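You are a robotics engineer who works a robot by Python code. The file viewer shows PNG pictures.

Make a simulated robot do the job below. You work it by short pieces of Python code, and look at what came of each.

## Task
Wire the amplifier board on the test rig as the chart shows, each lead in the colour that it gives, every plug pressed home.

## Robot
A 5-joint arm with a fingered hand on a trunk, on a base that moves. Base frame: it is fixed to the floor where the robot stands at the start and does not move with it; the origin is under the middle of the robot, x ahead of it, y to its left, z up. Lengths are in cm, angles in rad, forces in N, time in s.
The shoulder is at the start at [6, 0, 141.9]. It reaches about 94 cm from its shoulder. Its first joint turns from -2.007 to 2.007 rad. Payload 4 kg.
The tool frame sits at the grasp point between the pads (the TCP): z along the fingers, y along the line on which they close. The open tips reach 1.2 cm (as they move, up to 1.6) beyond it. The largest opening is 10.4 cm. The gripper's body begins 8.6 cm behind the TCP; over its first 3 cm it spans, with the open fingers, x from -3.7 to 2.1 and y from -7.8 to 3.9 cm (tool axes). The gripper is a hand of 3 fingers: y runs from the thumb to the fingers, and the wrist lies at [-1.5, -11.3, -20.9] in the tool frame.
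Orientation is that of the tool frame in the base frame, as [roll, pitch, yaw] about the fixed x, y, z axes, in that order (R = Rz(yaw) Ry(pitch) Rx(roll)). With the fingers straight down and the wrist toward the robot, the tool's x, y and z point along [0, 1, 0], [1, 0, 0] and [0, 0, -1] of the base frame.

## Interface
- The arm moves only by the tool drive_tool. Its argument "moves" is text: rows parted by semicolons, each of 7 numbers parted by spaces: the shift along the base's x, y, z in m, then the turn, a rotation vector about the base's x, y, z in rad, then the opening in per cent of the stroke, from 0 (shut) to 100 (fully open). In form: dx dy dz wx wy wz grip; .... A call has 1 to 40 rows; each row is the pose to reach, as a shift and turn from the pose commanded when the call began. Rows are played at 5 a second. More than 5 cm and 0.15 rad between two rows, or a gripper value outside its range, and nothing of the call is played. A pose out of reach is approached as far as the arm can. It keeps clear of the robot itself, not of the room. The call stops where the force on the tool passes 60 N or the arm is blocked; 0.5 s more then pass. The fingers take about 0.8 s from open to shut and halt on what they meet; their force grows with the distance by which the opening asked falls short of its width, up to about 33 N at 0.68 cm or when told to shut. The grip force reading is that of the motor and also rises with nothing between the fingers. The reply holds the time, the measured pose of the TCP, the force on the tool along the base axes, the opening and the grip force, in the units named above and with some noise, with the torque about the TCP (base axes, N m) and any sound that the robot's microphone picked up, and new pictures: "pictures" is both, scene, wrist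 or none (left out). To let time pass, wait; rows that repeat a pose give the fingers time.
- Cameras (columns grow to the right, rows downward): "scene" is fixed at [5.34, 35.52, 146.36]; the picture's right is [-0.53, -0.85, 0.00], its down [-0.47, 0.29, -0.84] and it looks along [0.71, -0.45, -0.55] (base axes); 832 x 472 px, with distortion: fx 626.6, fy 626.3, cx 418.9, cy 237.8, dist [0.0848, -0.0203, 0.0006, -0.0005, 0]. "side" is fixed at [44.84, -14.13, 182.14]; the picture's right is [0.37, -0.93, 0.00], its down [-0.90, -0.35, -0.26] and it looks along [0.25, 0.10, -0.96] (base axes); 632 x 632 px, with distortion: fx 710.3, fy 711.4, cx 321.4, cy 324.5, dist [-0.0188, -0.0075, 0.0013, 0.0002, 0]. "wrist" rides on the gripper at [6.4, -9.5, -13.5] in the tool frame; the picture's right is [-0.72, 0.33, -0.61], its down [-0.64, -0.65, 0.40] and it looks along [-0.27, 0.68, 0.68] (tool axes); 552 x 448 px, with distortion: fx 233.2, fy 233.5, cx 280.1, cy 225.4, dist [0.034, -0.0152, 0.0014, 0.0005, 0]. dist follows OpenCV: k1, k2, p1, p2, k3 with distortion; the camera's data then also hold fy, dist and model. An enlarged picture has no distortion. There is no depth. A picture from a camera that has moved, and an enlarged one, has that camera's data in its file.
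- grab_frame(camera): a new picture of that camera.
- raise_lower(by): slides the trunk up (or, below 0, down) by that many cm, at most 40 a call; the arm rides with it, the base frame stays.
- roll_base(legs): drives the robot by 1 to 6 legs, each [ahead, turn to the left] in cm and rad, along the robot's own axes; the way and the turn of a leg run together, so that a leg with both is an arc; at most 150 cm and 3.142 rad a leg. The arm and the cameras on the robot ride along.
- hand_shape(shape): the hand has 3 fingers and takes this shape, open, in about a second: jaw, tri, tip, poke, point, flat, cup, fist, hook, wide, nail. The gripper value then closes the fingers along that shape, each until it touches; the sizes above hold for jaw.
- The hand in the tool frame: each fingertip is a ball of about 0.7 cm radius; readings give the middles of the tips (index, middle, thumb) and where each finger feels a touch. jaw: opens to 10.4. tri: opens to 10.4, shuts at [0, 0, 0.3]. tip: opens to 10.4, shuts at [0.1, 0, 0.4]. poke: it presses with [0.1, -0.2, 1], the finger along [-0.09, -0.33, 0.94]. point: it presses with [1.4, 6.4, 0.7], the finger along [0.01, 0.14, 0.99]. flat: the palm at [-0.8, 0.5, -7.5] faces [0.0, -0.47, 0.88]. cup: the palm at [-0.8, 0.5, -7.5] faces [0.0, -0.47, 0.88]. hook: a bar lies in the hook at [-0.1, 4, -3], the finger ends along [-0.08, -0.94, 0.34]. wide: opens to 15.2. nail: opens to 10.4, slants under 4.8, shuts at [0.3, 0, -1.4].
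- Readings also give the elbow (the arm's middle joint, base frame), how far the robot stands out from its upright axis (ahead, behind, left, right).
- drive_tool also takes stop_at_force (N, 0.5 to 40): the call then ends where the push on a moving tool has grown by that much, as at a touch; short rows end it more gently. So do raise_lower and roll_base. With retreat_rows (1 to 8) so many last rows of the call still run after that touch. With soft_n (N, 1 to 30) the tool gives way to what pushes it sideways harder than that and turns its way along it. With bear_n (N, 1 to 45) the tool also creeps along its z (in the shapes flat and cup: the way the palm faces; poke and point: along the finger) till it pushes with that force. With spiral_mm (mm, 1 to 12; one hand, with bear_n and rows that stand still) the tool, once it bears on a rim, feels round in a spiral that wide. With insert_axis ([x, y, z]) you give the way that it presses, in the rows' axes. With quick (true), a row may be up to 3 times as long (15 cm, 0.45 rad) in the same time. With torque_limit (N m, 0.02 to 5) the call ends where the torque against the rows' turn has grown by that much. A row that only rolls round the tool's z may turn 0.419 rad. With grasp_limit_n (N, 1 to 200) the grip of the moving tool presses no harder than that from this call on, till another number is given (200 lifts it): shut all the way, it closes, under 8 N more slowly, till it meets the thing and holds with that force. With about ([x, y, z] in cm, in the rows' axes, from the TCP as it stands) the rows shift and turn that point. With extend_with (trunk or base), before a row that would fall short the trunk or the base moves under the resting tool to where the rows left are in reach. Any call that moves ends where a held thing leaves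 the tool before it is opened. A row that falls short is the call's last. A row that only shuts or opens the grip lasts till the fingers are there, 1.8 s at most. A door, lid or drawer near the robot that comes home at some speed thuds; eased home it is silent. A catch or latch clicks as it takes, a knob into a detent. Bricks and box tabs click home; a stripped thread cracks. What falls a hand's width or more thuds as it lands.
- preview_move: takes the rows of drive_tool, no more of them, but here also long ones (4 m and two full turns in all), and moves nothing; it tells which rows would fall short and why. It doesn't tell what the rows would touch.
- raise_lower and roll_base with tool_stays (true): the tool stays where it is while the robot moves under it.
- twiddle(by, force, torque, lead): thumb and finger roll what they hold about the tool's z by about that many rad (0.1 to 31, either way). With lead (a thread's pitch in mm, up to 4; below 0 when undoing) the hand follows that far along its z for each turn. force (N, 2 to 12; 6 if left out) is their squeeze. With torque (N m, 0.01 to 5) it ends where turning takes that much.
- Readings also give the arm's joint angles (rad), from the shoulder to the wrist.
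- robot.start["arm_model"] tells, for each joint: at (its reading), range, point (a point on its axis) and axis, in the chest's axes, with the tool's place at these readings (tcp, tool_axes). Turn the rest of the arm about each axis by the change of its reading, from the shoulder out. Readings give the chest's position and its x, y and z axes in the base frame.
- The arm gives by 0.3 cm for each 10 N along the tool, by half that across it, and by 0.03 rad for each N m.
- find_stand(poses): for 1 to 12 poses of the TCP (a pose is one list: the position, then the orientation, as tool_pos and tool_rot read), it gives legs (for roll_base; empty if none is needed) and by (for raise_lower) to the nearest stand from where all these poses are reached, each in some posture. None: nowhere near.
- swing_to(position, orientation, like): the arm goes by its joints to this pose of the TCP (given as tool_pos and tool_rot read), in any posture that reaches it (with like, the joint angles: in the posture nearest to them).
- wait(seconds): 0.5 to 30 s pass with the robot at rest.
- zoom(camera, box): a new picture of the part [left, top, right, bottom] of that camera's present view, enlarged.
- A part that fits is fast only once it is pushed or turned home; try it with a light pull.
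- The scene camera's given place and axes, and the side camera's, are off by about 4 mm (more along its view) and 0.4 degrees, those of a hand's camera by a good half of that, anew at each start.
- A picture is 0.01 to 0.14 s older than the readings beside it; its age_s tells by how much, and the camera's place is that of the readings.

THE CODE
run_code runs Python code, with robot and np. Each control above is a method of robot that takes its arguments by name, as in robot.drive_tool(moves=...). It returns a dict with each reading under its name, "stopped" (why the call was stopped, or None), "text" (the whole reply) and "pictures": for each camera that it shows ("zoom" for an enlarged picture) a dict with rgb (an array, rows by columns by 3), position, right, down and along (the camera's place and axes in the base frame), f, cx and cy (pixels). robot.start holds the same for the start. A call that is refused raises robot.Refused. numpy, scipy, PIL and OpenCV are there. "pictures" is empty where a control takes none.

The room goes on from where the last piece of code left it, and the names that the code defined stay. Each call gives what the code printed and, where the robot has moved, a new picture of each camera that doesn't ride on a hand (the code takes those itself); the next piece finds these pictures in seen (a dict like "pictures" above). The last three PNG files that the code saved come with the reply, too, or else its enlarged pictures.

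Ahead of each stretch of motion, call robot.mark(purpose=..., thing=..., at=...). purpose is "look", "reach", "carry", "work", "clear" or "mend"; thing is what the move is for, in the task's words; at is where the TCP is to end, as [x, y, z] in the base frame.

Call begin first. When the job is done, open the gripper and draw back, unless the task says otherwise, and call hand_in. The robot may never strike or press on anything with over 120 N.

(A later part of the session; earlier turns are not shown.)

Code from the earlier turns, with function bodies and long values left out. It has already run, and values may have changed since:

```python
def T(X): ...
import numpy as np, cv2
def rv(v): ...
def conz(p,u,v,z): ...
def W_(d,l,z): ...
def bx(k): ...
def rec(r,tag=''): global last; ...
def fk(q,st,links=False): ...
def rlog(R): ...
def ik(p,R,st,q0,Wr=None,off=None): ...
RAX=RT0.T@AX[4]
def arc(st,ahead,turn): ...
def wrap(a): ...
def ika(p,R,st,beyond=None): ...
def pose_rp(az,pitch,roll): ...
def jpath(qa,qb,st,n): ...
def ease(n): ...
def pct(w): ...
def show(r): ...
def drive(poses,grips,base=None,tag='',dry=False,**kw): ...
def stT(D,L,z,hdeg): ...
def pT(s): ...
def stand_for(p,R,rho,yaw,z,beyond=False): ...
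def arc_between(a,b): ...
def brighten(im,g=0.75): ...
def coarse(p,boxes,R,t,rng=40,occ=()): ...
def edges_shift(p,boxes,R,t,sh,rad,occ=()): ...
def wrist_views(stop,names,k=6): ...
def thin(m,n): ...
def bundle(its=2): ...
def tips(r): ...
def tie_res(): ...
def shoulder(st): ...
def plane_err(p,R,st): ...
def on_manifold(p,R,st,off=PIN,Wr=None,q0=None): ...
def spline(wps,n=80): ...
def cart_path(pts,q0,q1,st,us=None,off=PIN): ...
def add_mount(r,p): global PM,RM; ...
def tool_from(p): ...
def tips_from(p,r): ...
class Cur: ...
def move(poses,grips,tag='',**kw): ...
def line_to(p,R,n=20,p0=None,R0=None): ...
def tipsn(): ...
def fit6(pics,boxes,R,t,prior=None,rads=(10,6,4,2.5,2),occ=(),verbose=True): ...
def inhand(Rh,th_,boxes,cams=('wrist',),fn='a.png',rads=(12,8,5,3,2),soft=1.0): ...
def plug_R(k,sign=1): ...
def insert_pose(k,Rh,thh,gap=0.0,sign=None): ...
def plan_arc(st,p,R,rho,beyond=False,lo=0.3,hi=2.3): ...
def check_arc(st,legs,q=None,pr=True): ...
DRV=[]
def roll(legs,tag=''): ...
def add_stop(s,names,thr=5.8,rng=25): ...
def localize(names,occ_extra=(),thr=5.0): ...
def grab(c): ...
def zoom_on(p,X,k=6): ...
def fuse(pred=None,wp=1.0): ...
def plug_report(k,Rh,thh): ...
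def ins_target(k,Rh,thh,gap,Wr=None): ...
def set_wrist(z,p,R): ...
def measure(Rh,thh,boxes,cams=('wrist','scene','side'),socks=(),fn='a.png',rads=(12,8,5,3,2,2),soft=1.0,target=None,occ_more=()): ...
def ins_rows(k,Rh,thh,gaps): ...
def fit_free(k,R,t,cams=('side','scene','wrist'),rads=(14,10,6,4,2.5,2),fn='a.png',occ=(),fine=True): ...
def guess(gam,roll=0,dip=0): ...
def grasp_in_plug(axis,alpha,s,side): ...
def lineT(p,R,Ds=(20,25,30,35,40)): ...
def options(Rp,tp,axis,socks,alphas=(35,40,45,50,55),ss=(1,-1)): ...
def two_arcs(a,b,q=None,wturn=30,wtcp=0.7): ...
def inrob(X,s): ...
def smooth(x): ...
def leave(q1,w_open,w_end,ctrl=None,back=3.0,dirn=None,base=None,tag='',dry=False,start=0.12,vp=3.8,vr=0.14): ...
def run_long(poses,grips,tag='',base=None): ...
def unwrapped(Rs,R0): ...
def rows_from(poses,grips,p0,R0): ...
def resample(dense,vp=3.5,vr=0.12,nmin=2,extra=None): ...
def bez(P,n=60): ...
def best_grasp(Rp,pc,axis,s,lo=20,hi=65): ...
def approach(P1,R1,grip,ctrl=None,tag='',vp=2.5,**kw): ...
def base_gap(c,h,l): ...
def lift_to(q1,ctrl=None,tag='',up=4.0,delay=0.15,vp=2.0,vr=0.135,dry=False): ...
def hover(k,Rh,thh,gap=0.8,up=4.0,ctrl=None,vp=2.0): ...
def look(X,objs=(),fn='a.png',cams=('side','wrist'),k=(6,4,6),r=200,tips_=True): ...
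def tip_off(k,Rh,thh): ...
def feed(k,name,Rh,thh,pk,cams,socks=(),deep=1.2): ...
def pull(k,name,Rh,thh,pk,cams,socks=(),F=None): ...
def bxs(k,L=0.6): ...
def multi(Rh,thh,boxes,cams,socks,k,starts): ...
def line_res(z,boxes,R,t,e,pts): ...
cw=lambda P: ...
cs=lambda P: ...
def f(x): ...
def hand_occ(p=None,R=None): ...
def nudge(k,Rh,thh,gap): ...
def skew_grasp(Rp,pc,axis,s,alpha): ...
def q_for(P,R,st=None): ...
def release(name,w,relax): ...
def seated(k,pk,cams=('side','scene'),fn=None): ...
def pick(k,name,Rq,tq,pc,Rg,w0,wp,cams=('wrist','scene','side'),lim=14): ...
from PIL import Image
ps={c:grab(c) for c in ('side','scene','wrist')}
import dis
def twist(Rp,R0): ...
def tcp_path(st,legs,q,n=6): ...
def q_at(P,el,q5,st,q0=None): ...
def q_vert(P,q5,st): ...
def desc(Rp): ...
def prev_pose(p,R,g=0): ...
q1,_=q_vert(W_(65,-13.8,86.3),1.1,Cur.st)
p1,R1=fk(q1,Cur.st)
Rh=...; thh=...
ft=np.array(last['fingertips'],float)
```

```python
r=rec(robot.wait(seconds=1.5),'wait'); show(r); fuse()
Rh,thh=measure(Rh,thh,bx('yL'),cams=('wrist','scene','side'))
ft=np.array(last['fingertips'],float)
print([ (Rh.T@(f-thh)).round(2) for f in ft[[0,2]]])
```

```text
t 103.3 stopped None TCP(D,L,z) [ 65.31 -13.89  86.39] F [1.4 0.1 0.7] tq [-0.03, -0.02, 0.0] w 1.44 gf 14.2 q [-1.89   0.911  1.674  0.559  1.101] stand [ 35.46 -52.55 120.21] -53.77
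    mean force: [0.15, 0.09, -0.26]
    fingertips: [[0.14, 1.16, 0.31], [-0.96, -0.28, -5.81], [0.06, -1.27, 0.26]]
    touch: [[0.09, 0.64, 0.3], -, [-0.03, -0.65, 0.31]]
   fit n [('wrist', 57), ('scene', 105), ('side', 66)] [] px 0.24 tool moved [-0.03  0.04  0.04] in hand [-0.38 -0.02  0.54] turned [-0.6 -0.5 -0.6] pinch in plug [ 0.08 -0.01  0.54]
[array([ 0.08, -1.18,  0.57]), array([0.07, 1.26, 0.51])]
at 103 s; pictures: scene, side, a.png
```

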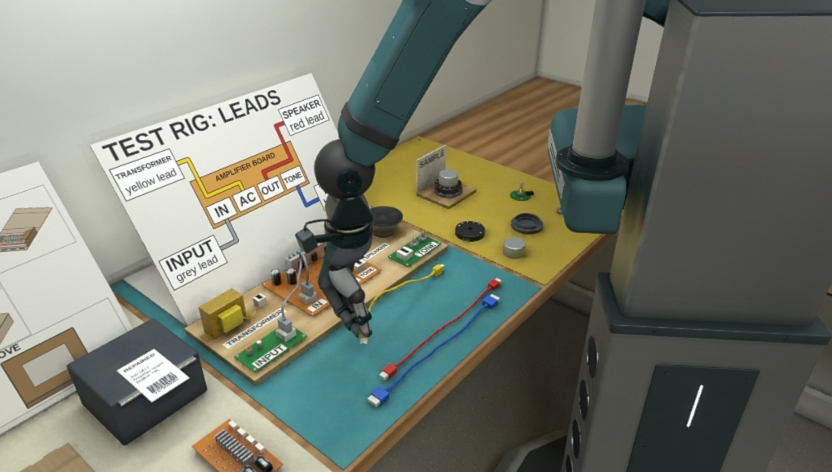

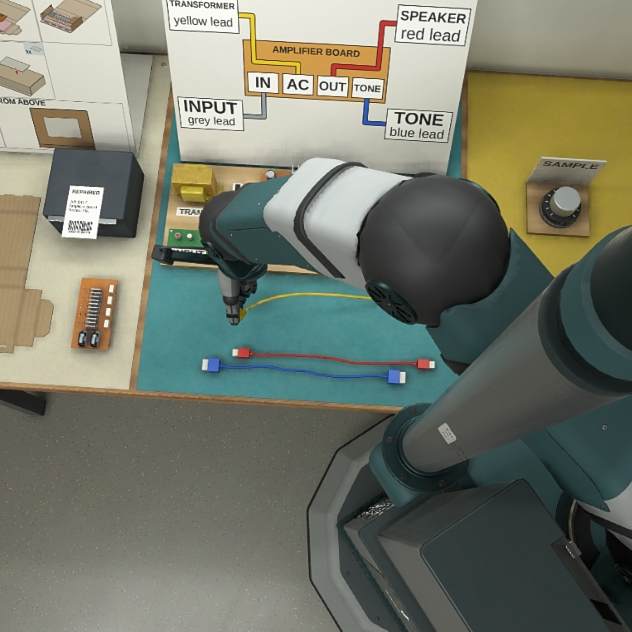

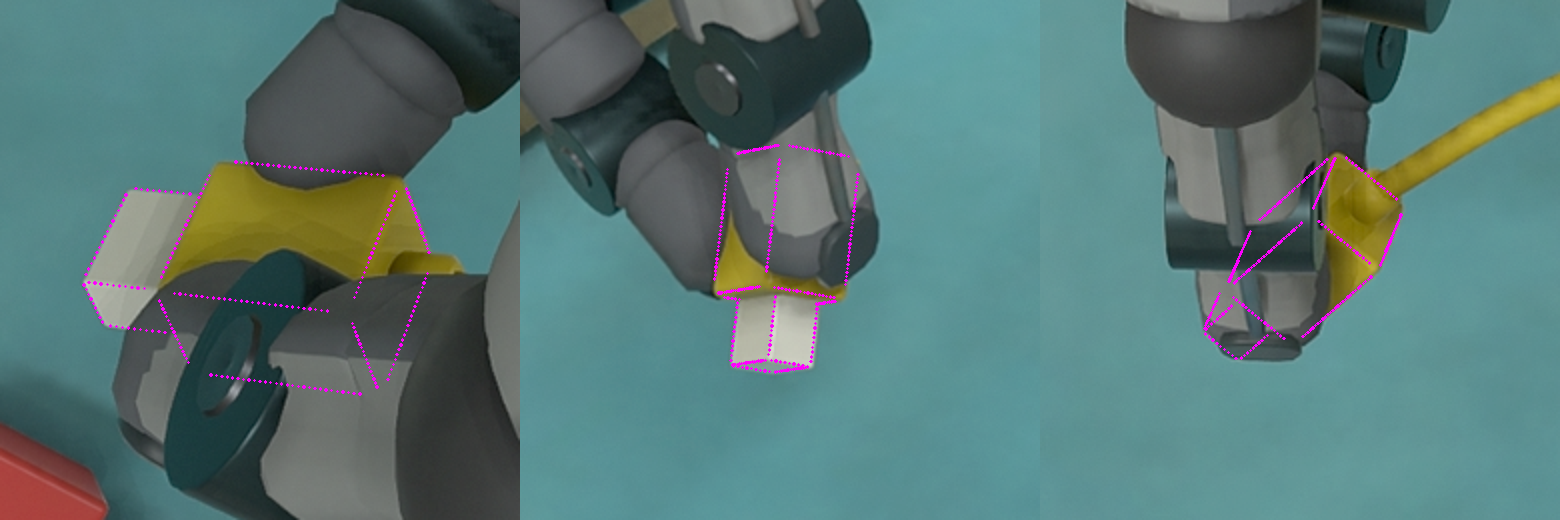

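```python
def roll(legs,tag='',**kw):
    st=Cur.st.copy(); want=st
    for a,t in legs: want=arc(want,a,t)
    r=rec(robot.roll_base(legs=[[float(a),float(t)] for a,t in legs],**kw),tag); show(r); fuse()
    DRV.append((st,legs,want,Cur.st.copy())); print('    wanted',pT(want),'got',pT(Cur.st)); return r
pI,RI=insert_pose('AC',Rh,thh,0.3)
print(lineT(pI,RI))
s2,yaw,leg=plan_arc(Cur.st,pI,RI,56)
print(pT(s2),np.degrees(yaw),leg,q_for(pI,RI,s2)); check_arc(Cur.st,[leg])
qq=Cur.q
for u in (0.1,0.25,0.5,0.75,1):
    s=arc(Cur.st,leg[0]*u,leg[1]*u); qq,e,er=ik(Cur.p,Cur.R,s,qq); print('    ',u,qq.round(2),np.round(e,2),np.degrees(np.linalg.norm(er)).round(1))
print([(np.round(l,2).tolist(),(pT(g)-pT(w)).round(1)) for _,l,w,g in DRV])
```

```text
az  -36.2  wrist [ 69. -10. 103.] cam [71. -7. 92.] | (20,26;61) (25,23;54) (30,19;48) (35,15;42) (40,12;36)
[  26.01   29.1   120.23 -113.05] 76.80817208211 (np.float64(-85.9126183886585), np.float64(-1.035476035224387)) [-1.343  1.172  1.367 -0.283 -0.838]
   end [  26.01   29.1   120.23 -113.05] clearance leg, mast-table, mast-table2 [ 6.4  8.7 26.1] 
     0.1 [-1.83  0.88  1.75  0.51  0.93] 0.0 0.0
     0.25 [-1.71  0.85  1.82  0.47  0.67] 0.0 0.0
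     0.5 [-1.52  0.86  1.8   0.49  0.21] 0.0 0.0
     0.75 [-1.36  0.94  1.61  0.59 -0.21] 0.0 0.1
     1 [-1.25  1.1   1.25  0.79 -0.57] 0.0 0.1
[([[86.35, 1.6]], array([-0.7,  0. , -0. , -0.7])), ([[-42.92, -1.17], [-26.05, 0.01]], array([-0.6,  1.4,  0. ,  1.5])), ([[67.91, 1.06]], array([-1.5, -0.9,  0.1, -2.6]))]
at 103 s; pictures: none, as the robot has not moved
```

```python
robot.mark(purpose='carry',thing='yellow lead',at=Cur.p.round(1).tolist())
r=roll([leg],'orbit yL',tool_stays=True)
Rh,thh=measure(Rh,thh,bx('yL'),cams=('wrist','side'))
```

```text
t 120.9 stopped None TCP(D,L,z) [ 65.36 -15.18  86.43] F [0.9 0.2 0. ] tq [-0.02, 0.02, -0.02] w 1.36 gf 13.3 q [-1.255  1.098  1.257  0.787 -0.571] stand [ 26.38  27.87 120.24] -113.47
    fingertips: [[0.15, 1.14, 0.29], [-0.83, -0.19, -5.93], [0.06, -1.21, 0.24]]
    touch: [[0.25, 0.7, 0.33], -, [0.06, -0.7, 0.17]]
    cut short: leg 1
    wanted [  26.01   29.1   120.23 -113.05] got [  26.5    27.84  120.23 -113.5 ]
   fit n [('wrist', 61), ('side', 63)] [] px 0.26 tool moved [-0.07  0.19  0.01] in hand [-0.3  -0.    0.58] turned [-0.9  0.9  0.3] pinch in plug [-0.01 -0.01  0.51]
at 121 s; pictures: scene, side, a.png
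```

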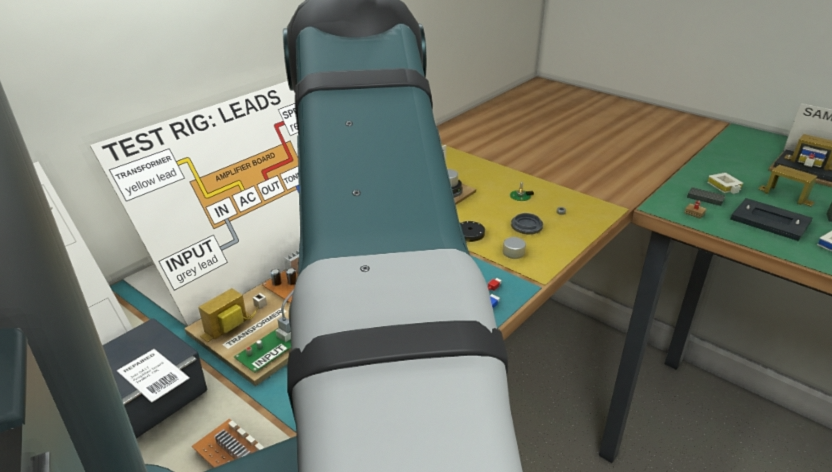

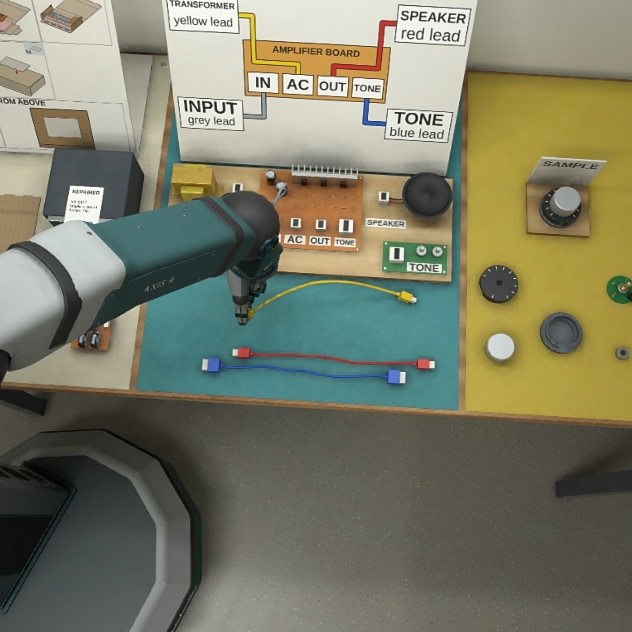

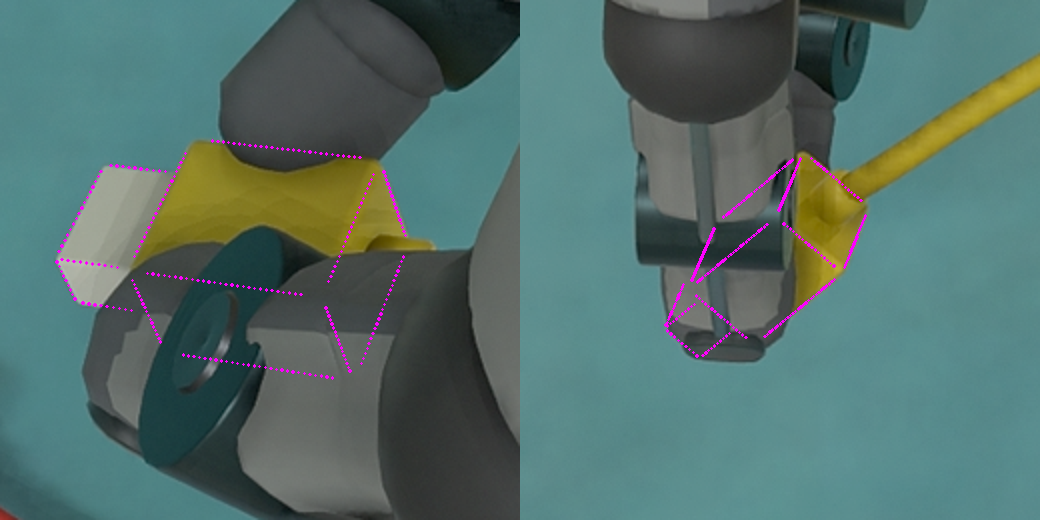

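```python
def tri_(obs):
    A=np.zeros((3,3)); b=np.zeros(3)
    for p,u,v in obs:
        o=np.array(p['position'],float); d=conz(p,u,v,80)-o; d/=np.linalg.norm(d)
        M=np.eye(3)-np.outer(d,d); A+=M; b+=M@o
    X=np.linalg.solve(A,b); return X
def ray_(p,u,v):
    import cv2
    K=np.array([[p['f'],0,p['cx']],[0,p.get('fy',p['f']),p['cy']],[0,0,1.]])
    x=cv2.undistortPoints(np.array([[[u,v]]],float),K,np.array(p.get('dist',[0]*5),float))[0,0]
    d=np.array(p['right'])*x[0]+np.array(p['down'])*x[1]+np.array(p['along']); return np.array(p['position'],float),d/np.linalg.norm(d)
def tri(obs):
    A=np.zeros((3,3)); b=np.zeros(3)
    for p,u,v in obs:
        o,d=ray_(p,u,v); M=np.eye(3)-np.outer(d,d); A+=M; b+=M@o
    return np.linalg.solve(A,b)
print(ps['wrist'].keys())
s_=632/1100
for w,s in [((622,310),(472,372)),((622,250),(477,345)),((660,205),(488,318)),((678,230),(497,325)),((660,270),(488,348)),((590,295),(455,373)),((445,312),(377,400))]:
    print(T(tri([(ps['wrist'],w[0]/2,w[1]/2),(ps['side'],s[0]*s_,s[1]*s_)])).round(1))
(a,B),q,er=ins_target('AC',Rh,thh,0.8); print(T(a),q,np.degrees(T(er)).round(1))
Rq,tq=fit_free('yR',guess(-113),conz(seen['side'],406,296,80.6),cams=('side',),fine=False)
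```

```text
dict_keys(['position', 'right', 'down', 'along', 'f', 'cx', 'cy', 'fy', 'dist', 'model', 'age_s', 'rgb', 'cam'])
[ 81.6 -16.7  84.3]
[ 82.9 -17.   86.8]
[ 85.1 -18.2  87.9]
[ 85.1 -18.9  86.6]
[ 83.5 -18.1  85.3]
[ 80.9 -15.4  85.6]
[77.5 -9.4 87. ]
[ 80.762 -20.375  85.655] [-1.356  1.146  1.412 -0.298 -0.847] [ 0.8 -0.6  1. ]
Traceback (most recent call last):
  File "code83", line 22, in <module>
    Rq,tq=fit_free('yR',guess(-113),conz(seen['side'],406,296,80.6),cams=('side',),fine=False)
                                    ~~~~^^^^^^^^^^^^^^^^^^^^^^^^^^^
KeyError: 'cam'
at 121 s; pictures: none, as the robot has not moved
```

```python
for w,s,c in [((660,205),(488,318),(455,378)),((622,310),(472,372),(461,420))]:
    o=[(ps['wrist'],w[0]/2,w[1]/2),(ps['side'],s[0]*s_,s[1]*s_),(ps['scene'],c[0]/1.5,c[1]/1.5)]
    print([T(tri([o[i],o[j]])).round(1) for i,j in ((0,1),(0,2),(1,2))])
S=grab('side')
Rq,tq=fit_free('yR',guess(-113),conz(S,406,296,80.6),cams=('side',),fine=False,fn='b.png')
z=zoom_on(grab('wrist'),W_(81,-18,85),3); Image.fromarray(brighten(z['rgb'])).save('a.png') if z is not None else print('no view')
Image.fromarray(brighten(grab('wrist')['rgb'])).resize((1104,896)).save('c.png')
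```

```text
[array([ 85.1, -18.2,  87.9]), array([ 83.1, -19. ,  88.8]), array([ 83.4, -18.6,  89.8])]
[array([ 81.6, -16.7,  84.3]), array([ 80.5, -17.3,  85.4]), array([ 80.6, -17.1,  86.3])]
   fit: n [173] median px 0.28 sd [0.13 0.01 0.38] [0.9 0.7 0.4]
   yR [ 71.68 -38.35  78.04] nose bearing -106.6, dip 7.7 width axis [ 0.93 -0.31  0.22] thickness axis [-0.25 -0.06  0.97]
at 121 s; pictures: b.png, a.png, c.png
```

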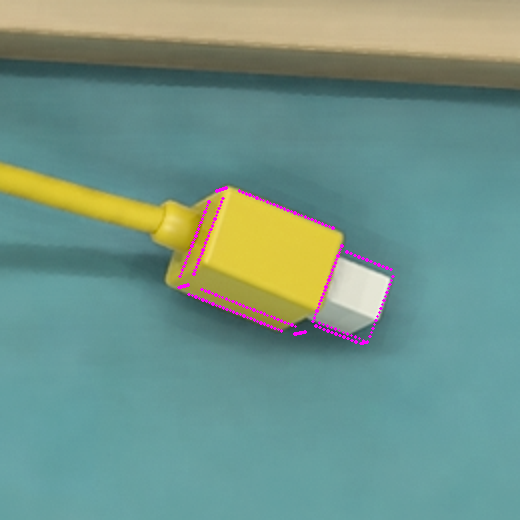

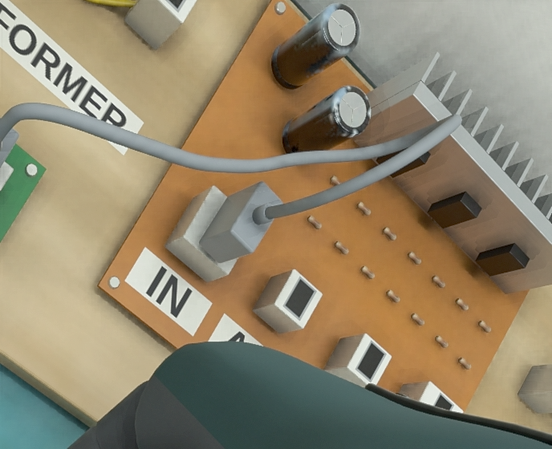

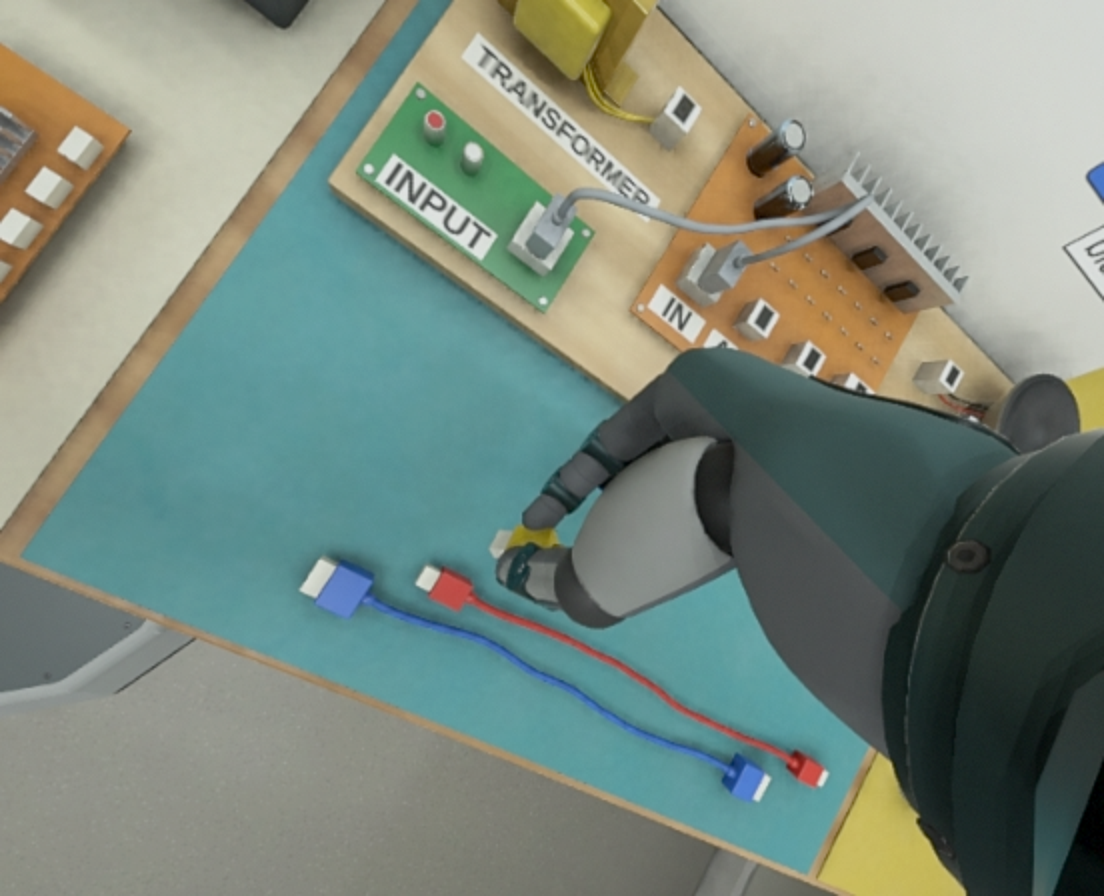

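```python
def src(f):
    out=[];ln=None
    for i in dis.get_instructions(f):
        if i.opname in('RESUME','CACHE','PRECALL','PUSH_NULL','COPY','KW_NAMES'): continue
        if i.starts_line and i.starts_line!=ln: out.append('\n'); ln=i.starts_line
        o=i.opname
        out.append((i.argrepr.replace('NULL + ','').replace('NULL|self + ','') if o.startswith(('LOAD','BINARY_OP','COMPARE')) else ('=>'+i.argrepr if o.startswith('STORE') else o.replace('BUILD_','B').replace('BINARY_SUBSCR','[]').replace('CALL','call')+(str(i.arg) if i.arg is not None else '')))[:24])
    print(f.__name__,' '.join(out))
for f in (hover,feed,pull,leave,lift_to): src(f)
```

```text
hover 
 ins_target + NULL k, Rh thh, gap call4 UNPACK_SEQUENCE3 UNPACK_SEQUENCE2 =>ph, Rv_ =>q1, er print + NULL '   left over deg' np degrees + NULL|self T + NULL er call1 call1 round + NULL|self 1 call1 'q' q1 round + NULL|self 2 call1 call4 POP_TOP Cur p Cur R PIN @ + =>P_, ph Rv_ PIN @ + =>Pt cart_path + NULL bez + NULL P_ BLIST1 list + NULL ctrl TO_BOOL POP_JUMP_IF_TRUE2 POP_TOP BLIST0 call1 + Pt 0 0 up BLIST3 + Pt BLIST2 + call1 Cur q copy + NULL|self call0 q1 Cur st smooth + NULL np linspace + NULL|self 0 1 60 call3 0.88 / call1 call5 UNPACK_SEQUENCE2 =>dense, qs Cur p Cur R BTUPLE2 dense 0 => resample + NULL dense, vp 0.135 np r_ np ones + NULL|self 49 call1 np linspace + NULL|self 1 2 10 call3 BTUPLE2 [] ('extra',) call_KW4 UNPACK_SEQUENCE2 =>poses =>us move + NULL poses 0 'hover ' k + call3 RETURN_VALUE
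feed 
 tip_off + NULL k, Rh thh call3 2 [] =>g0 ins_rows + NULL k, Rh thh (0.75, 0.45) GET_ITER g SWAP2 BLIST0 SWAP2 GET_ITER FOR_ITER15 =>g, g g0 0.1 - bool(<) POP_JUMP_IF_TRUE2 JUMP_BACKWARD13 g LIST_APPEND2 JUMP_BACKWARD17 END_FOR POP_TOP SWAP2 =>g BLIST0 (0.2, 0.0, -0.2, -0.4, - LIST_EXTEND1 + call4 =>poses robot mark + NULL|self 'work' name, poses -1 [] 0 [] round + NULL|self 1 call1 tolist + NULL|self call0 ('purpose', 'thing', 'at call_KW3 POP_TOP move + NULL poses 0 'in ' k + 6 ('stop_at_force',) call_KW4 =>r measure + NULL Rh, thh bx + NULL pk call1 None 1 BINARY_SLICE cams, socks k ('cams', 'socks', 'targe call_KW6 UNPACK_SEQUENCE2 =>Rh, thh tip_off + NULL k, Rh thh call3 =>o o 2 [] -0.1 bool(>) POP_JUMP_IF_TRUE32 np hypot + NULL|self o 0 [] o 1 [] call2 0.16 bool(>) POP_JUMP_IF_FALSE15 print + NULL 'NOT IN' call1 POP_TOP Rh, thh None BTUPLE3 RETURN_VALUE r 'stopped' [] TO_BOOL POP_JUMP_IF_FALSE32 Cur p Cur R BTUPLE2 JUMP_FORWARD4 poses -1 [] =>base r 'stopped' [] TO_BOOL POP_JUMP_IF_FALSE21 tip_off + NULL k, Rh thh call3 2 [] 0.23 + deep + JUMP_FORWARD1 0.65 =>d list + NULL np arange + NULL|self 0.2 d 0.2 call3 call1 d BLIST1 3 * + GET_ITER x SWAP2 BLIST0 SWAP2 GET_ITER FOR_ITER19 =>x, base 0 [] 0 0 x UNARY_NEGATIVE BLIST3 + base 1 [] BTUPLE2 LIST_APPEND2 JUMP_BACKWARD21 END_FOR POP_TOP =>poses =>x drive + NULL poses 0 base 'press ' k + 20 ('stop_at_force',) call_KW5 =>r fuse + NULL call0 POP_TOP measure + NULL Rh, thh bx + NULL pk call1 None 1 BINARY_SLICE cams, socks k ('cams', 'socks', 'targe call_KW6 UNPACK_SEQUENCE2 =>Rh, thh Rh, thh r 'stopped' [] TO_BOOL POP_JUMP_IF_FALSE3 None BTUPLE3 RETURN_VALUE poses -1 [] BTUPLE3 RETURN_VALUE SWAP2 POP_TOP SWAP2 =>g RERAISE0 SWAP2 POP_TOP SWAP2 =>x RERAISE0
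pull 
 F POP_JUMP_IF_NOT_NONE32 last get + NULL|self 'mean force' last 'force' [] call2 2 [] JUMP_FORWARD1 F =>F 0.33 0.055 F * + =>d robot mark + NULL|self 'work' name Cur p round + NULL|self 1 call1 tolist + NULL|self call0 ('purpose', 'thing', 'at call_KW3 POP_TOP Cur p Cur R BTUPLE2 =>b drive + NULL d 0.45 * d 0.8 * d, d d BTUPLE5 GET_ITER x SWAP2 BLIST0 SWAP2 GET_ITER FOR_ITER18 =>x, b 0 [] 0 0 x BLIST3 + b 1 [] BTUPLE2 LIST_APPEND2 JUMP_BACKWARD20 END_FOR POP_TOP SWAP2 =>x 0 b 'pull ' k + call4 =>r fuse + NULL call0 POP_TOP measure + NULL Rh, thh bx + NULL pk call1 None 1 BINARY_SLICE cams, socks k ('cams', 'socks', 'targe call_KW6 RETURN_VALUE SWAP2 POP_TOP SWAP2 =>x RERAISE0
leave 
 Cur st =>st Cur p Cur R PIN @ + =>P_ fk + NULL q1, st call2 UNPACK_SEQUENCE2 =>p1, R1 p1, R1 PIN @ + =>P1 dirn POP_JUMP_IF_NOT_NONE34 Cur R None None BSLICE2 2 BTUPLE2 [] UNARY_NEGATIVE 0.6 Zv * + JUMP_FORWARD1 dirn =>d d np linalg norm + NULL|self d call1 / =>d P_ d back * + =>A np linspace + NULL|self 0 1 10 call3 None -1 BINARY_SLICE GET_ITER t SWAP2 BLIST0 SWAP2 GET_ITER FOR_ITER14 =>t P_ d back * t * + LIST_APPEND2 JUMP_BACKWARD16 END_FOR POP_TOP SWAP2 =>t bez + NULL A A d 4 * + BLIST0 (0, 0, 1) LIST_EXTEND1 + BLIST2 ctrl POP_JUMP_IF_NOT_NONE2 BLIST0 JUMP_FORWARD10 list + NULL ctrl call1 + P1 BLIST1 + 60 call2 + =>pts np r_ np zeros + NULL|self 9 call1 smooth + NULL np linspace + NULL|self 0 1 60 call3 start 0.3 * - 1 start 0.3 * - / call1 BTUPLE2 [] =>us cart_path + NULL pts Cur q copy + NULL|self call0 q1, st us call5 UNPACK_SEQUENCE2 =>dense =>qs np r_ np full + NULL|self 9 2.5 call2 np linspace + NULL|self 2.5 1 8 call3 np ones + NULL|self 60 call1 BTUPLE3 [] =>ex resample + NULL dense vp, vr ex ('extra',) call_KW4 UNPACK_SEQUENCE2 =>poses =>uu pct + NULL w_open call1 pct + NULL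 w_end call1 pct + NULL w_open call1 - smooth + NULL uu 0.3 - 0.6 / call1 * + =>grips Cur p Cur R BTUPLE2 BLIST1 2 * poses + =>poses np r_ pct + NULL w_open call1 pct + NULL w_open call1 grips BTUPLE3 [] =>grips dry TO_BOOL POP_JUMP_IF_FALSE110 print + NULL len + NULL poses call1 np array + NULL|self poses GET_ITER p R SWAP3 BLIST0 SWAP2 GET_ITER FOR_ITER17 UNPACK_SEQUENCE2 =>p =>R T + NULL p call1 LIST_APPEND2 JUMP_BACKWARD19 END_FOR POP_TOP SWAP3 =>R =>p call1 None None 4 BSLICE3 [] round + NULL|self 0 call1 tolist + NULL|self call0 call2 POP_TOP poses grips BTUPLE2 RETURN_VALUE run_long + NULL poses grips tag, base call4 RETURN_VALUE SWAP2 POP_TOP SWAP2 =>t RERAISE0 SWAP2 POP_TOP SWAP3 =>R =>p RERAISE0
lift_to 
 Cur st =>st Cur p Cur R PIN @ + =>P_ fk + NULL q1, st call2 UNPACK_SEQUENCE2 =>p1, R1 p1, R1 PIN @ + =>P1 bez + NULL P_, P_ 0 0 up BLIST3 + BLIST2 list + NULL ctrl TO_BOOL POP_JUMP_IF_TRUE2 POP_TOP BLIST0 call1 + P1 BLIST1 + call1 =>pts smooth + NULL np linspace + NULL|self 0 1 60 call3 delay - 1 delay - / call1 =>us cart_path + NULL pts Cur q copy + NULL|self call0 q1, st us call5 UNPACK_SEQUENCE2 =>dense =>qs Cur p Cur R BTUPLE2 dense 0 => resample + NULL dense, vp vr np r_ np linspace + NULL|self 2 1 10 call3 np ones + NULL|self 60 call1 BTUPLE2 [] ('extra',) call_KW4 UNPACK_SEQUENCE2 =>poses =>uu min + NULL <code object <genexpr> a MAKE_FUNCTION poses GET_ITER call0 call1 =>low print + NULL '  ' len + NULL poses call1 'rows; camera lowest' round + NULL low 1 call2 'wrist farthest D' round + NULL max + NULL <code object <genexpr> a MAKE_FUNCTION poses GET_ITER call0 call1 1 call2 call6 POP_TOP dry TO_BOOL POP_JUMP_IF_FALSE98 print + NULL np array + NULL|self poses GET_ITER p R SWAP3 BLIST0 SWAP2 GET_ITER FOR_ITER17 UNPACK_SEQUENCE2 =>p =>R T + NULL p call1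 LIST_APPEND2 JUMP_BACKWARD19 END_FOR POP_TOP SWAP3 =>R =>p call1 None None 3 BSLICE3 [] round + NULL|self 0 call1 tolist + NULL|self call0 call1 POP_TOP poses RETURN_VALUE run_long + NULL poses 0 tag call3 RETURN_VALUE SWAP2 POP_TOP SWAP3 =>R =>p RERAISE0
at 121 s; pictures: none, as the robot has not moved
```

```python
(a,B),q,er=ins_target('AC',Rh,thh,0.7)
robot.mark(purpose='carry',thing='yellow lead to AC',at=a.round(1).tolist())
hover('AC',Rh,thh,gap=0.7,up=2.5,ctrl=[W_(66,-16,90.5),W_(77,-25,92),W_(81,-23.5,90)])
Rh,thh=measure(Rh,thh,bx('yL'),cams=('wrist','side'),socks=('AC',),target='AC')
Image.fromarray(brighten(grab('wrist')['rgb'])).resize((1104,896)).save('b.png')
```

```text
left over deg [ 0.8 -0.6  1. ] q [-1.36  1.15  1.41 -0.3  -0.85]
t 124.5 stopped None TCP(D,L,z) [ 80.79 -20.53  85.5 ] F [ 0.4 -0.2  0.2] tq [0.0, -0.03, 0.0] w 1.35 gf 13.9 q [-1.356  1.15   1.401 -0.288 -0.843] stand [ 26.43  28.08 120.12] -113.6
    fingertips: [[0.15, 1.14, 0.29], [-0.83, -0.19, -5.93], [0.06, -1.21, 0.24]]
    touch: [[0.16, 0.7, 0.3], -, [0.15, -0.74, 0.26]]
    joints allow a turn about the tool's z of: [0.0, 0.0]
    off aim [ 0.08 -0.13 -0.05] [ 0.22  0.1  -0.16]
   fit n [('wrist', 61), ('side', 122)] ['AC'] px 0.34 tool moved [-0.07  0.01 -0.03] in hand [-0.3   0.02  0.56] turned [ 0.3  0.3 -2.2] pinch in plug [ 0.01 -0.    0.5 ]
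   tip minus socket (D,L,z) [-0.01 -0.11  0.64] turn off (about D,L,z) deg [1.3 1.  2.5]
at 125 s; pictures: scene, side, a.png, b.png
```

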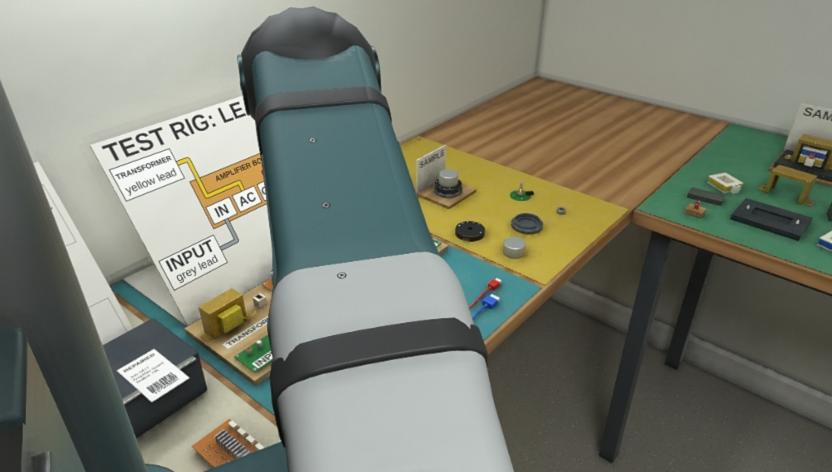

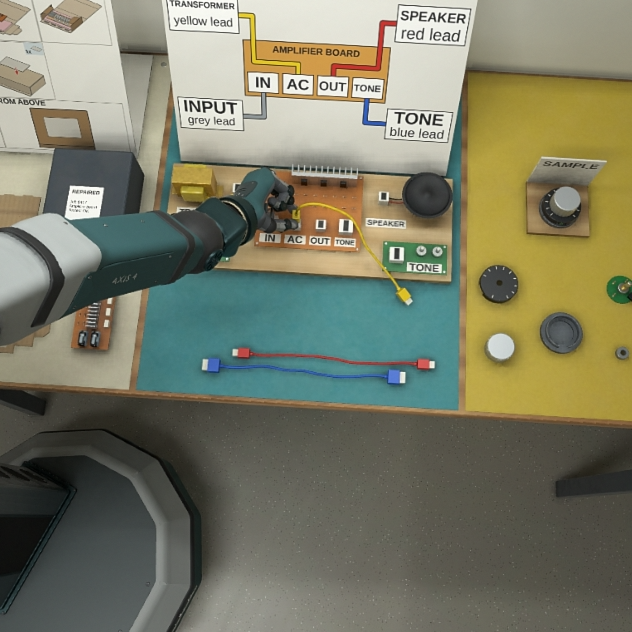

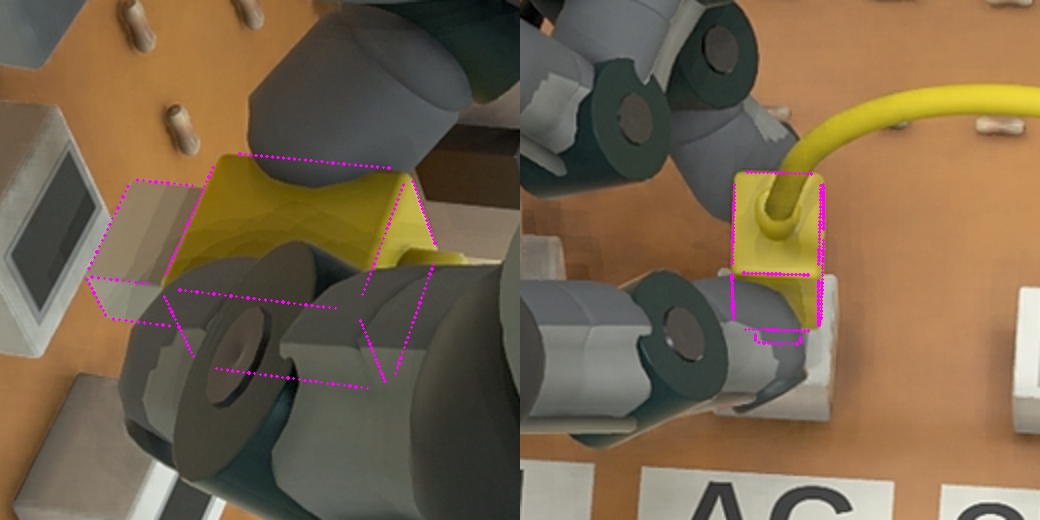

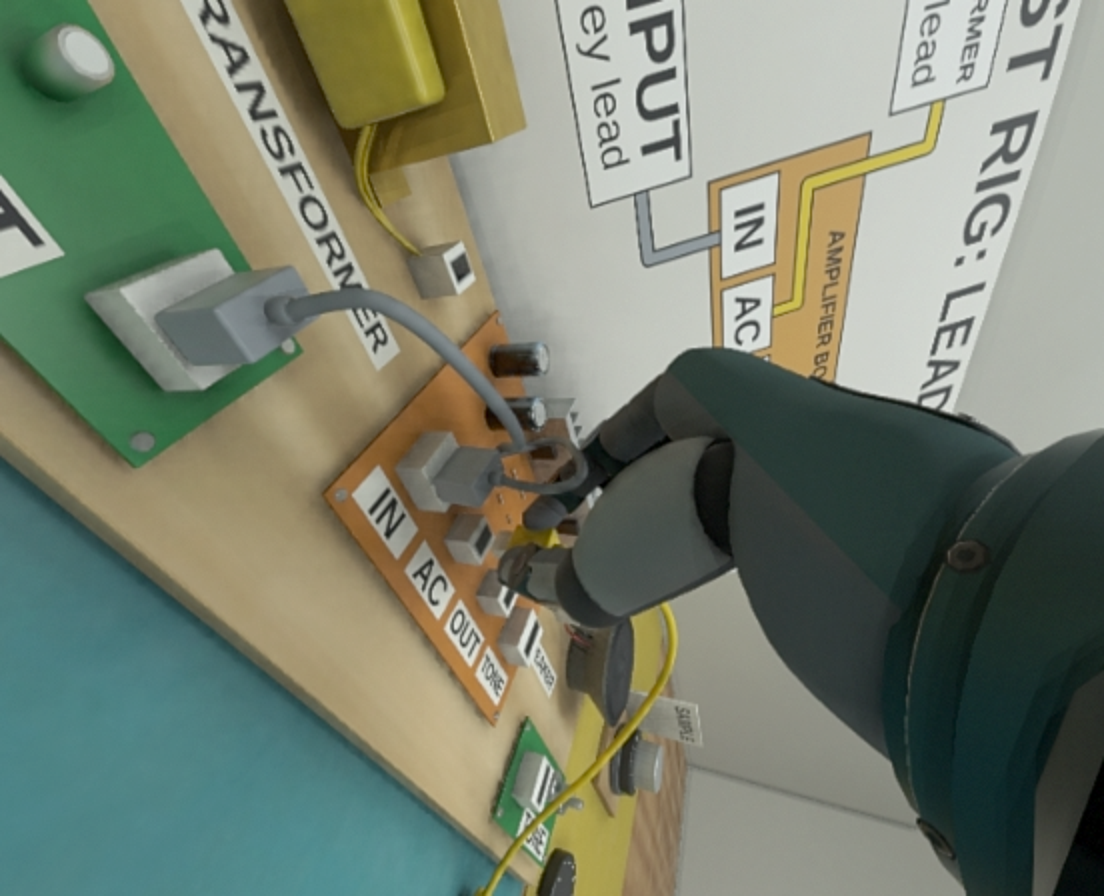

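```python
def settle(k,Rh,thh,gap,Wr=None):
    (a,B),q,er=ins_target(k,Rh,thh,gap,Wr); print('   left over deg',np.degrees(T(er)).round(1))
    w=rlog(B@Cur.R.T); d=a-Cur.p
    return move([(Cur.p+d*np.array([1,1,u]),rv(w)@Cur.R) for u in (0.5,1,1)],0,'settle '+k)
Wz=np.diag([1,1,1.6])
(a,B),q,er=ins_target('AC',Rh,thh,0.18,Wz); print(np.degrees(T(er)).round(1),T(a-Cur.p).round(2))
robot.mark(purpose='carry',thing='yellow lead to AC',at=a.round(1).tolist())
settle('AC',Rh,thh,0.18,Wz)
Rh,thh=measure(Rh,thh,bx('yL'),cams=('wrist','side'),socks=('AC',),target='AC')
```

```text
[ 1.8 -1.3  1. ] [-0.05  0.09 -0.45]
   left over deg [ 1.8 -1.3  1. ]
t 125.4 stopped None TCP(D,L,z) [ 80.81 -20.23  85.  ] F [0.  0.4 0.6] tq [0.01, 0.05, 0.02] w 1.35 gf 13.6 q [-1.354  1.159  1.417 -0.337 -0.805] stand [ 26.62  28.24 120.14] -113.59
    fingertips: [[0.15, 1.14, 0.29], [-0.83, -0.19, -5.93], [0.06, -1.21, 0.24]]
    touch: [[0.21, 0.74, 0.23], -, [0.09, -0.7, 0.15]]
    joints allow a turn about the tool's z of: [0.0, 0.0]
    off aim [0.03 0.07 0.04] [-0.02  0.11  0.02]
   fit n [('wrist', 60), ('side', 123)] ['AC'] px 0.25 tool moved [-0.04  0.01 -0.02] in hand [-0.31  0.02  0.57] turned [-0.4  0.1  0.5] pinch in plug [-0.   -0.01  0.52]
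   tip minus socket (D,L,z) [-0.01  0.07  0.19] turn off (about D,L,z) deg [ 1.9 -1.8  0.9]
at 126 s; pictures: scene, side, a.png
```

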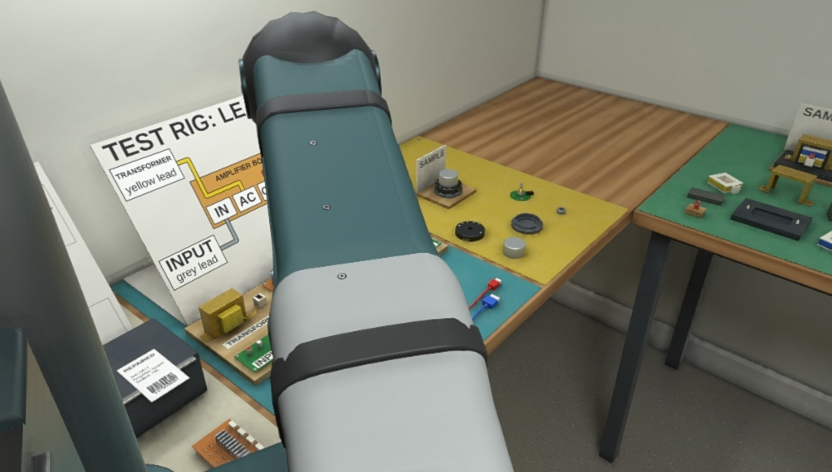

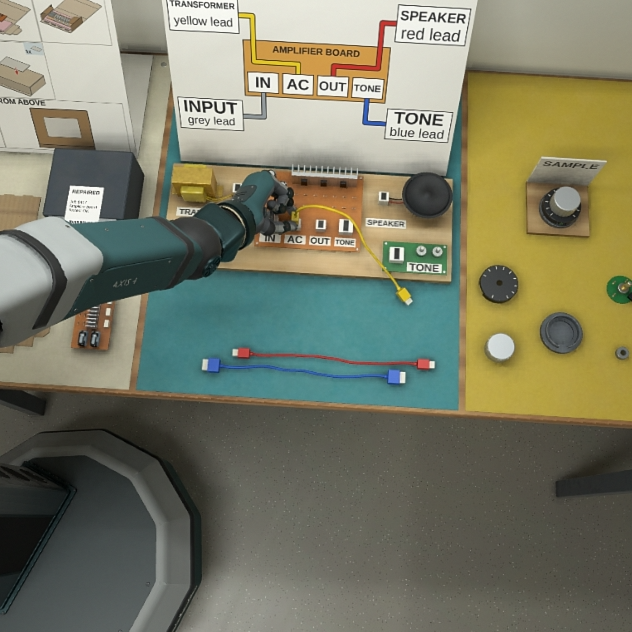

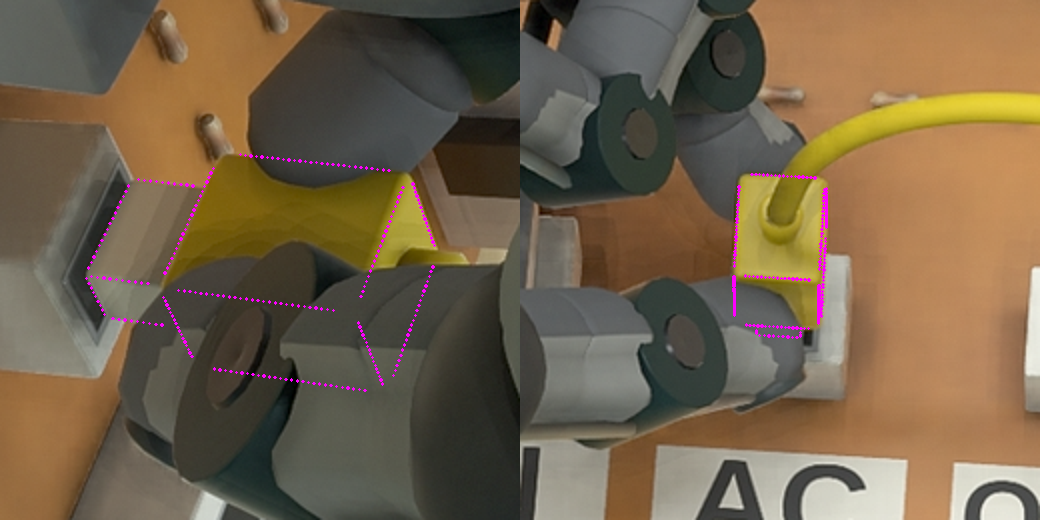

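```python
nudge('AC',Rh,thh,0.09)
Rh,thh=measure(Rh,thh,bx('yL'),cams=('wrist','side'),socks=('AC',),target='AC')
```

```text
t 126.6 stopped None TCP(D,L,z) [ 80.78 -20.55  85.03] F [ 1.2 -0.2  0.9] tq [0.02, -0.01, -0.01] w 1.35 gf 14.3 q [-1.354  1.161  1.415 -0.337 -0.806] stand [ 26.58  27.95 120.23] -113.59
    fingertips: [[0.15, 1.14, 0.29], [-0.83, -0.19, -5.93], [0.06, -1.21, 0.24]]
    touch: [[0.16, 0.76, 0.28], -, [0.09, -0.74, 0.11]]
    joints allow a turn about the tool's z of: [0.0, 0.0]
    off aim [ 0.04 -0.01  0.05] [-0.02  0.03 -0.02]
   fit n [('wrist', 60), ('side', 123)] ['AC'] px 0.26 tool moved [-0.07 -0.   -0.01] in hand [-0.31  0.02  0.58] turned [ 0.2  0.1 -0.1] pinch in plug [-0.   -0.    0.52]
   tip minus socket (D,L,z) [-0.04 -0.02  0.13] turn off (about D,L,z) deg [ 1.9 -1.5  0.9]
at 127 s; pictures: scene, side, a.png
```

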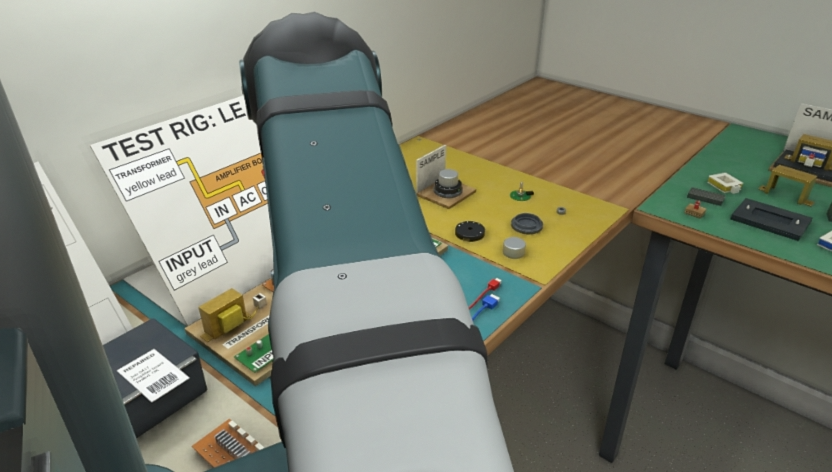

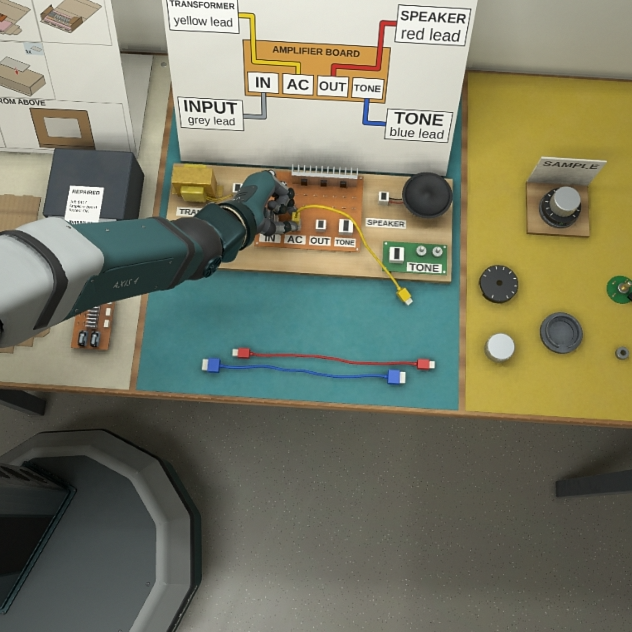

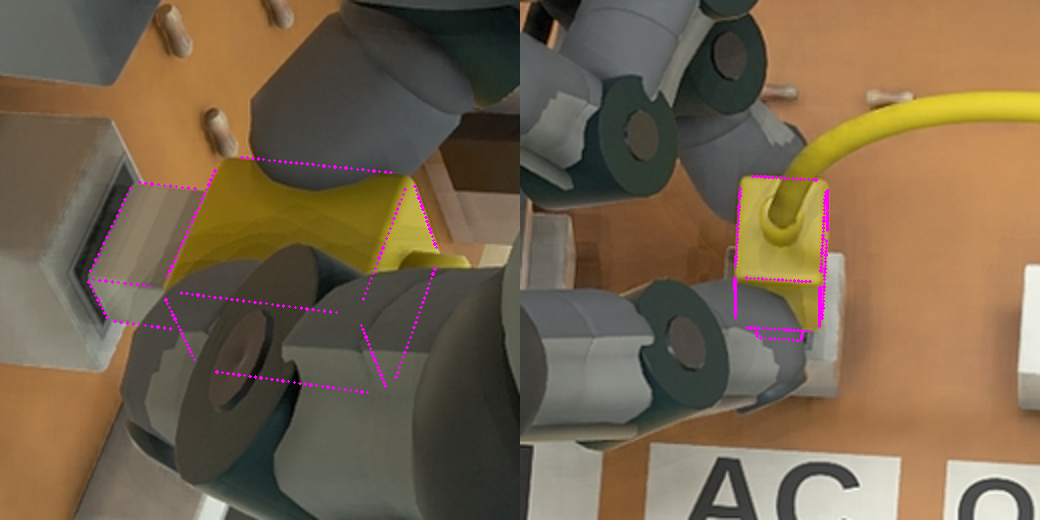

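```python
def feed1(k,name,Rh,thh,pk,cams,socks,gain=0.8,F=5):
    o=tip_off(k,Rh,thh); poses=[(Cur.p+W_(-gain*o[0],-gain*o[1],g-o[2]),Cur.R) for g in (min(0.08,o[2]),-0.05,-0.2,-0.35,-0.5,-0.62)]
    robot.mark(purpose='work',thing=name,at=poses[-1][0].round(1).tolist())
    r=move(poses,0,'in '+k,stop_at_force=F)
    return measure(Rh,thh,bx(pk)[:1],cams=cams,socks=socks,target=k)
Rh,thh=feed1('AC','yellow plug into AC',Rh,thh,'yL',('wrist','side'),('AC',))
```

```text
t 128.8 stopped stopped in row 6: the force on the tool changed by as much as was asked; the commanded pose now lies on the row's line, as far along as the tool got TCP(D,L,z) [ 80.84 -20.36  84.69] F [0.2 0.3 1.9] tq [0.06, -0.02, 0.02] w 1.35 gf 14.0 q [-1.356  1.171  1.407 -0.339 -0.805] stand [ 26.51  28.04 120.26] -113.58
    fingertips: [[0.15, 1.14, 0.29], [-0.83, -0.19, -5.93], [-0.03, -1.17, 0.19]]
    touch: [[0.14, 0.75, 0.38], -, [-0.03, -0.74, 0.27]]
    joints allow a turn about the tool's z of: [0.0, 0.0]
    stopped in row 6: the force on the tool changed by as much as was asked; the commanded pose now lies on the row's line, as far along as the tool got
    off aim [0.14 0.02 0.47] [ 0.04 -0.06  0.07]
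   fit n [('wrist', 30), ('side', 119)] ['AC'] px 0.26 tool moved [-0.1   0.05 -0.09] in hand [-0.37  0.07  0.55] turned [ 0.3 -1.  -2.8] pinch in plug [0.01 0.   0.54]
   tip minus socket (D,L,z) [ 0.02 -0.   -0.18] turn off (about D,L,z) deg [0.9 0.3 3. ]
at 129 s; pictures: scene, side, a.png
```

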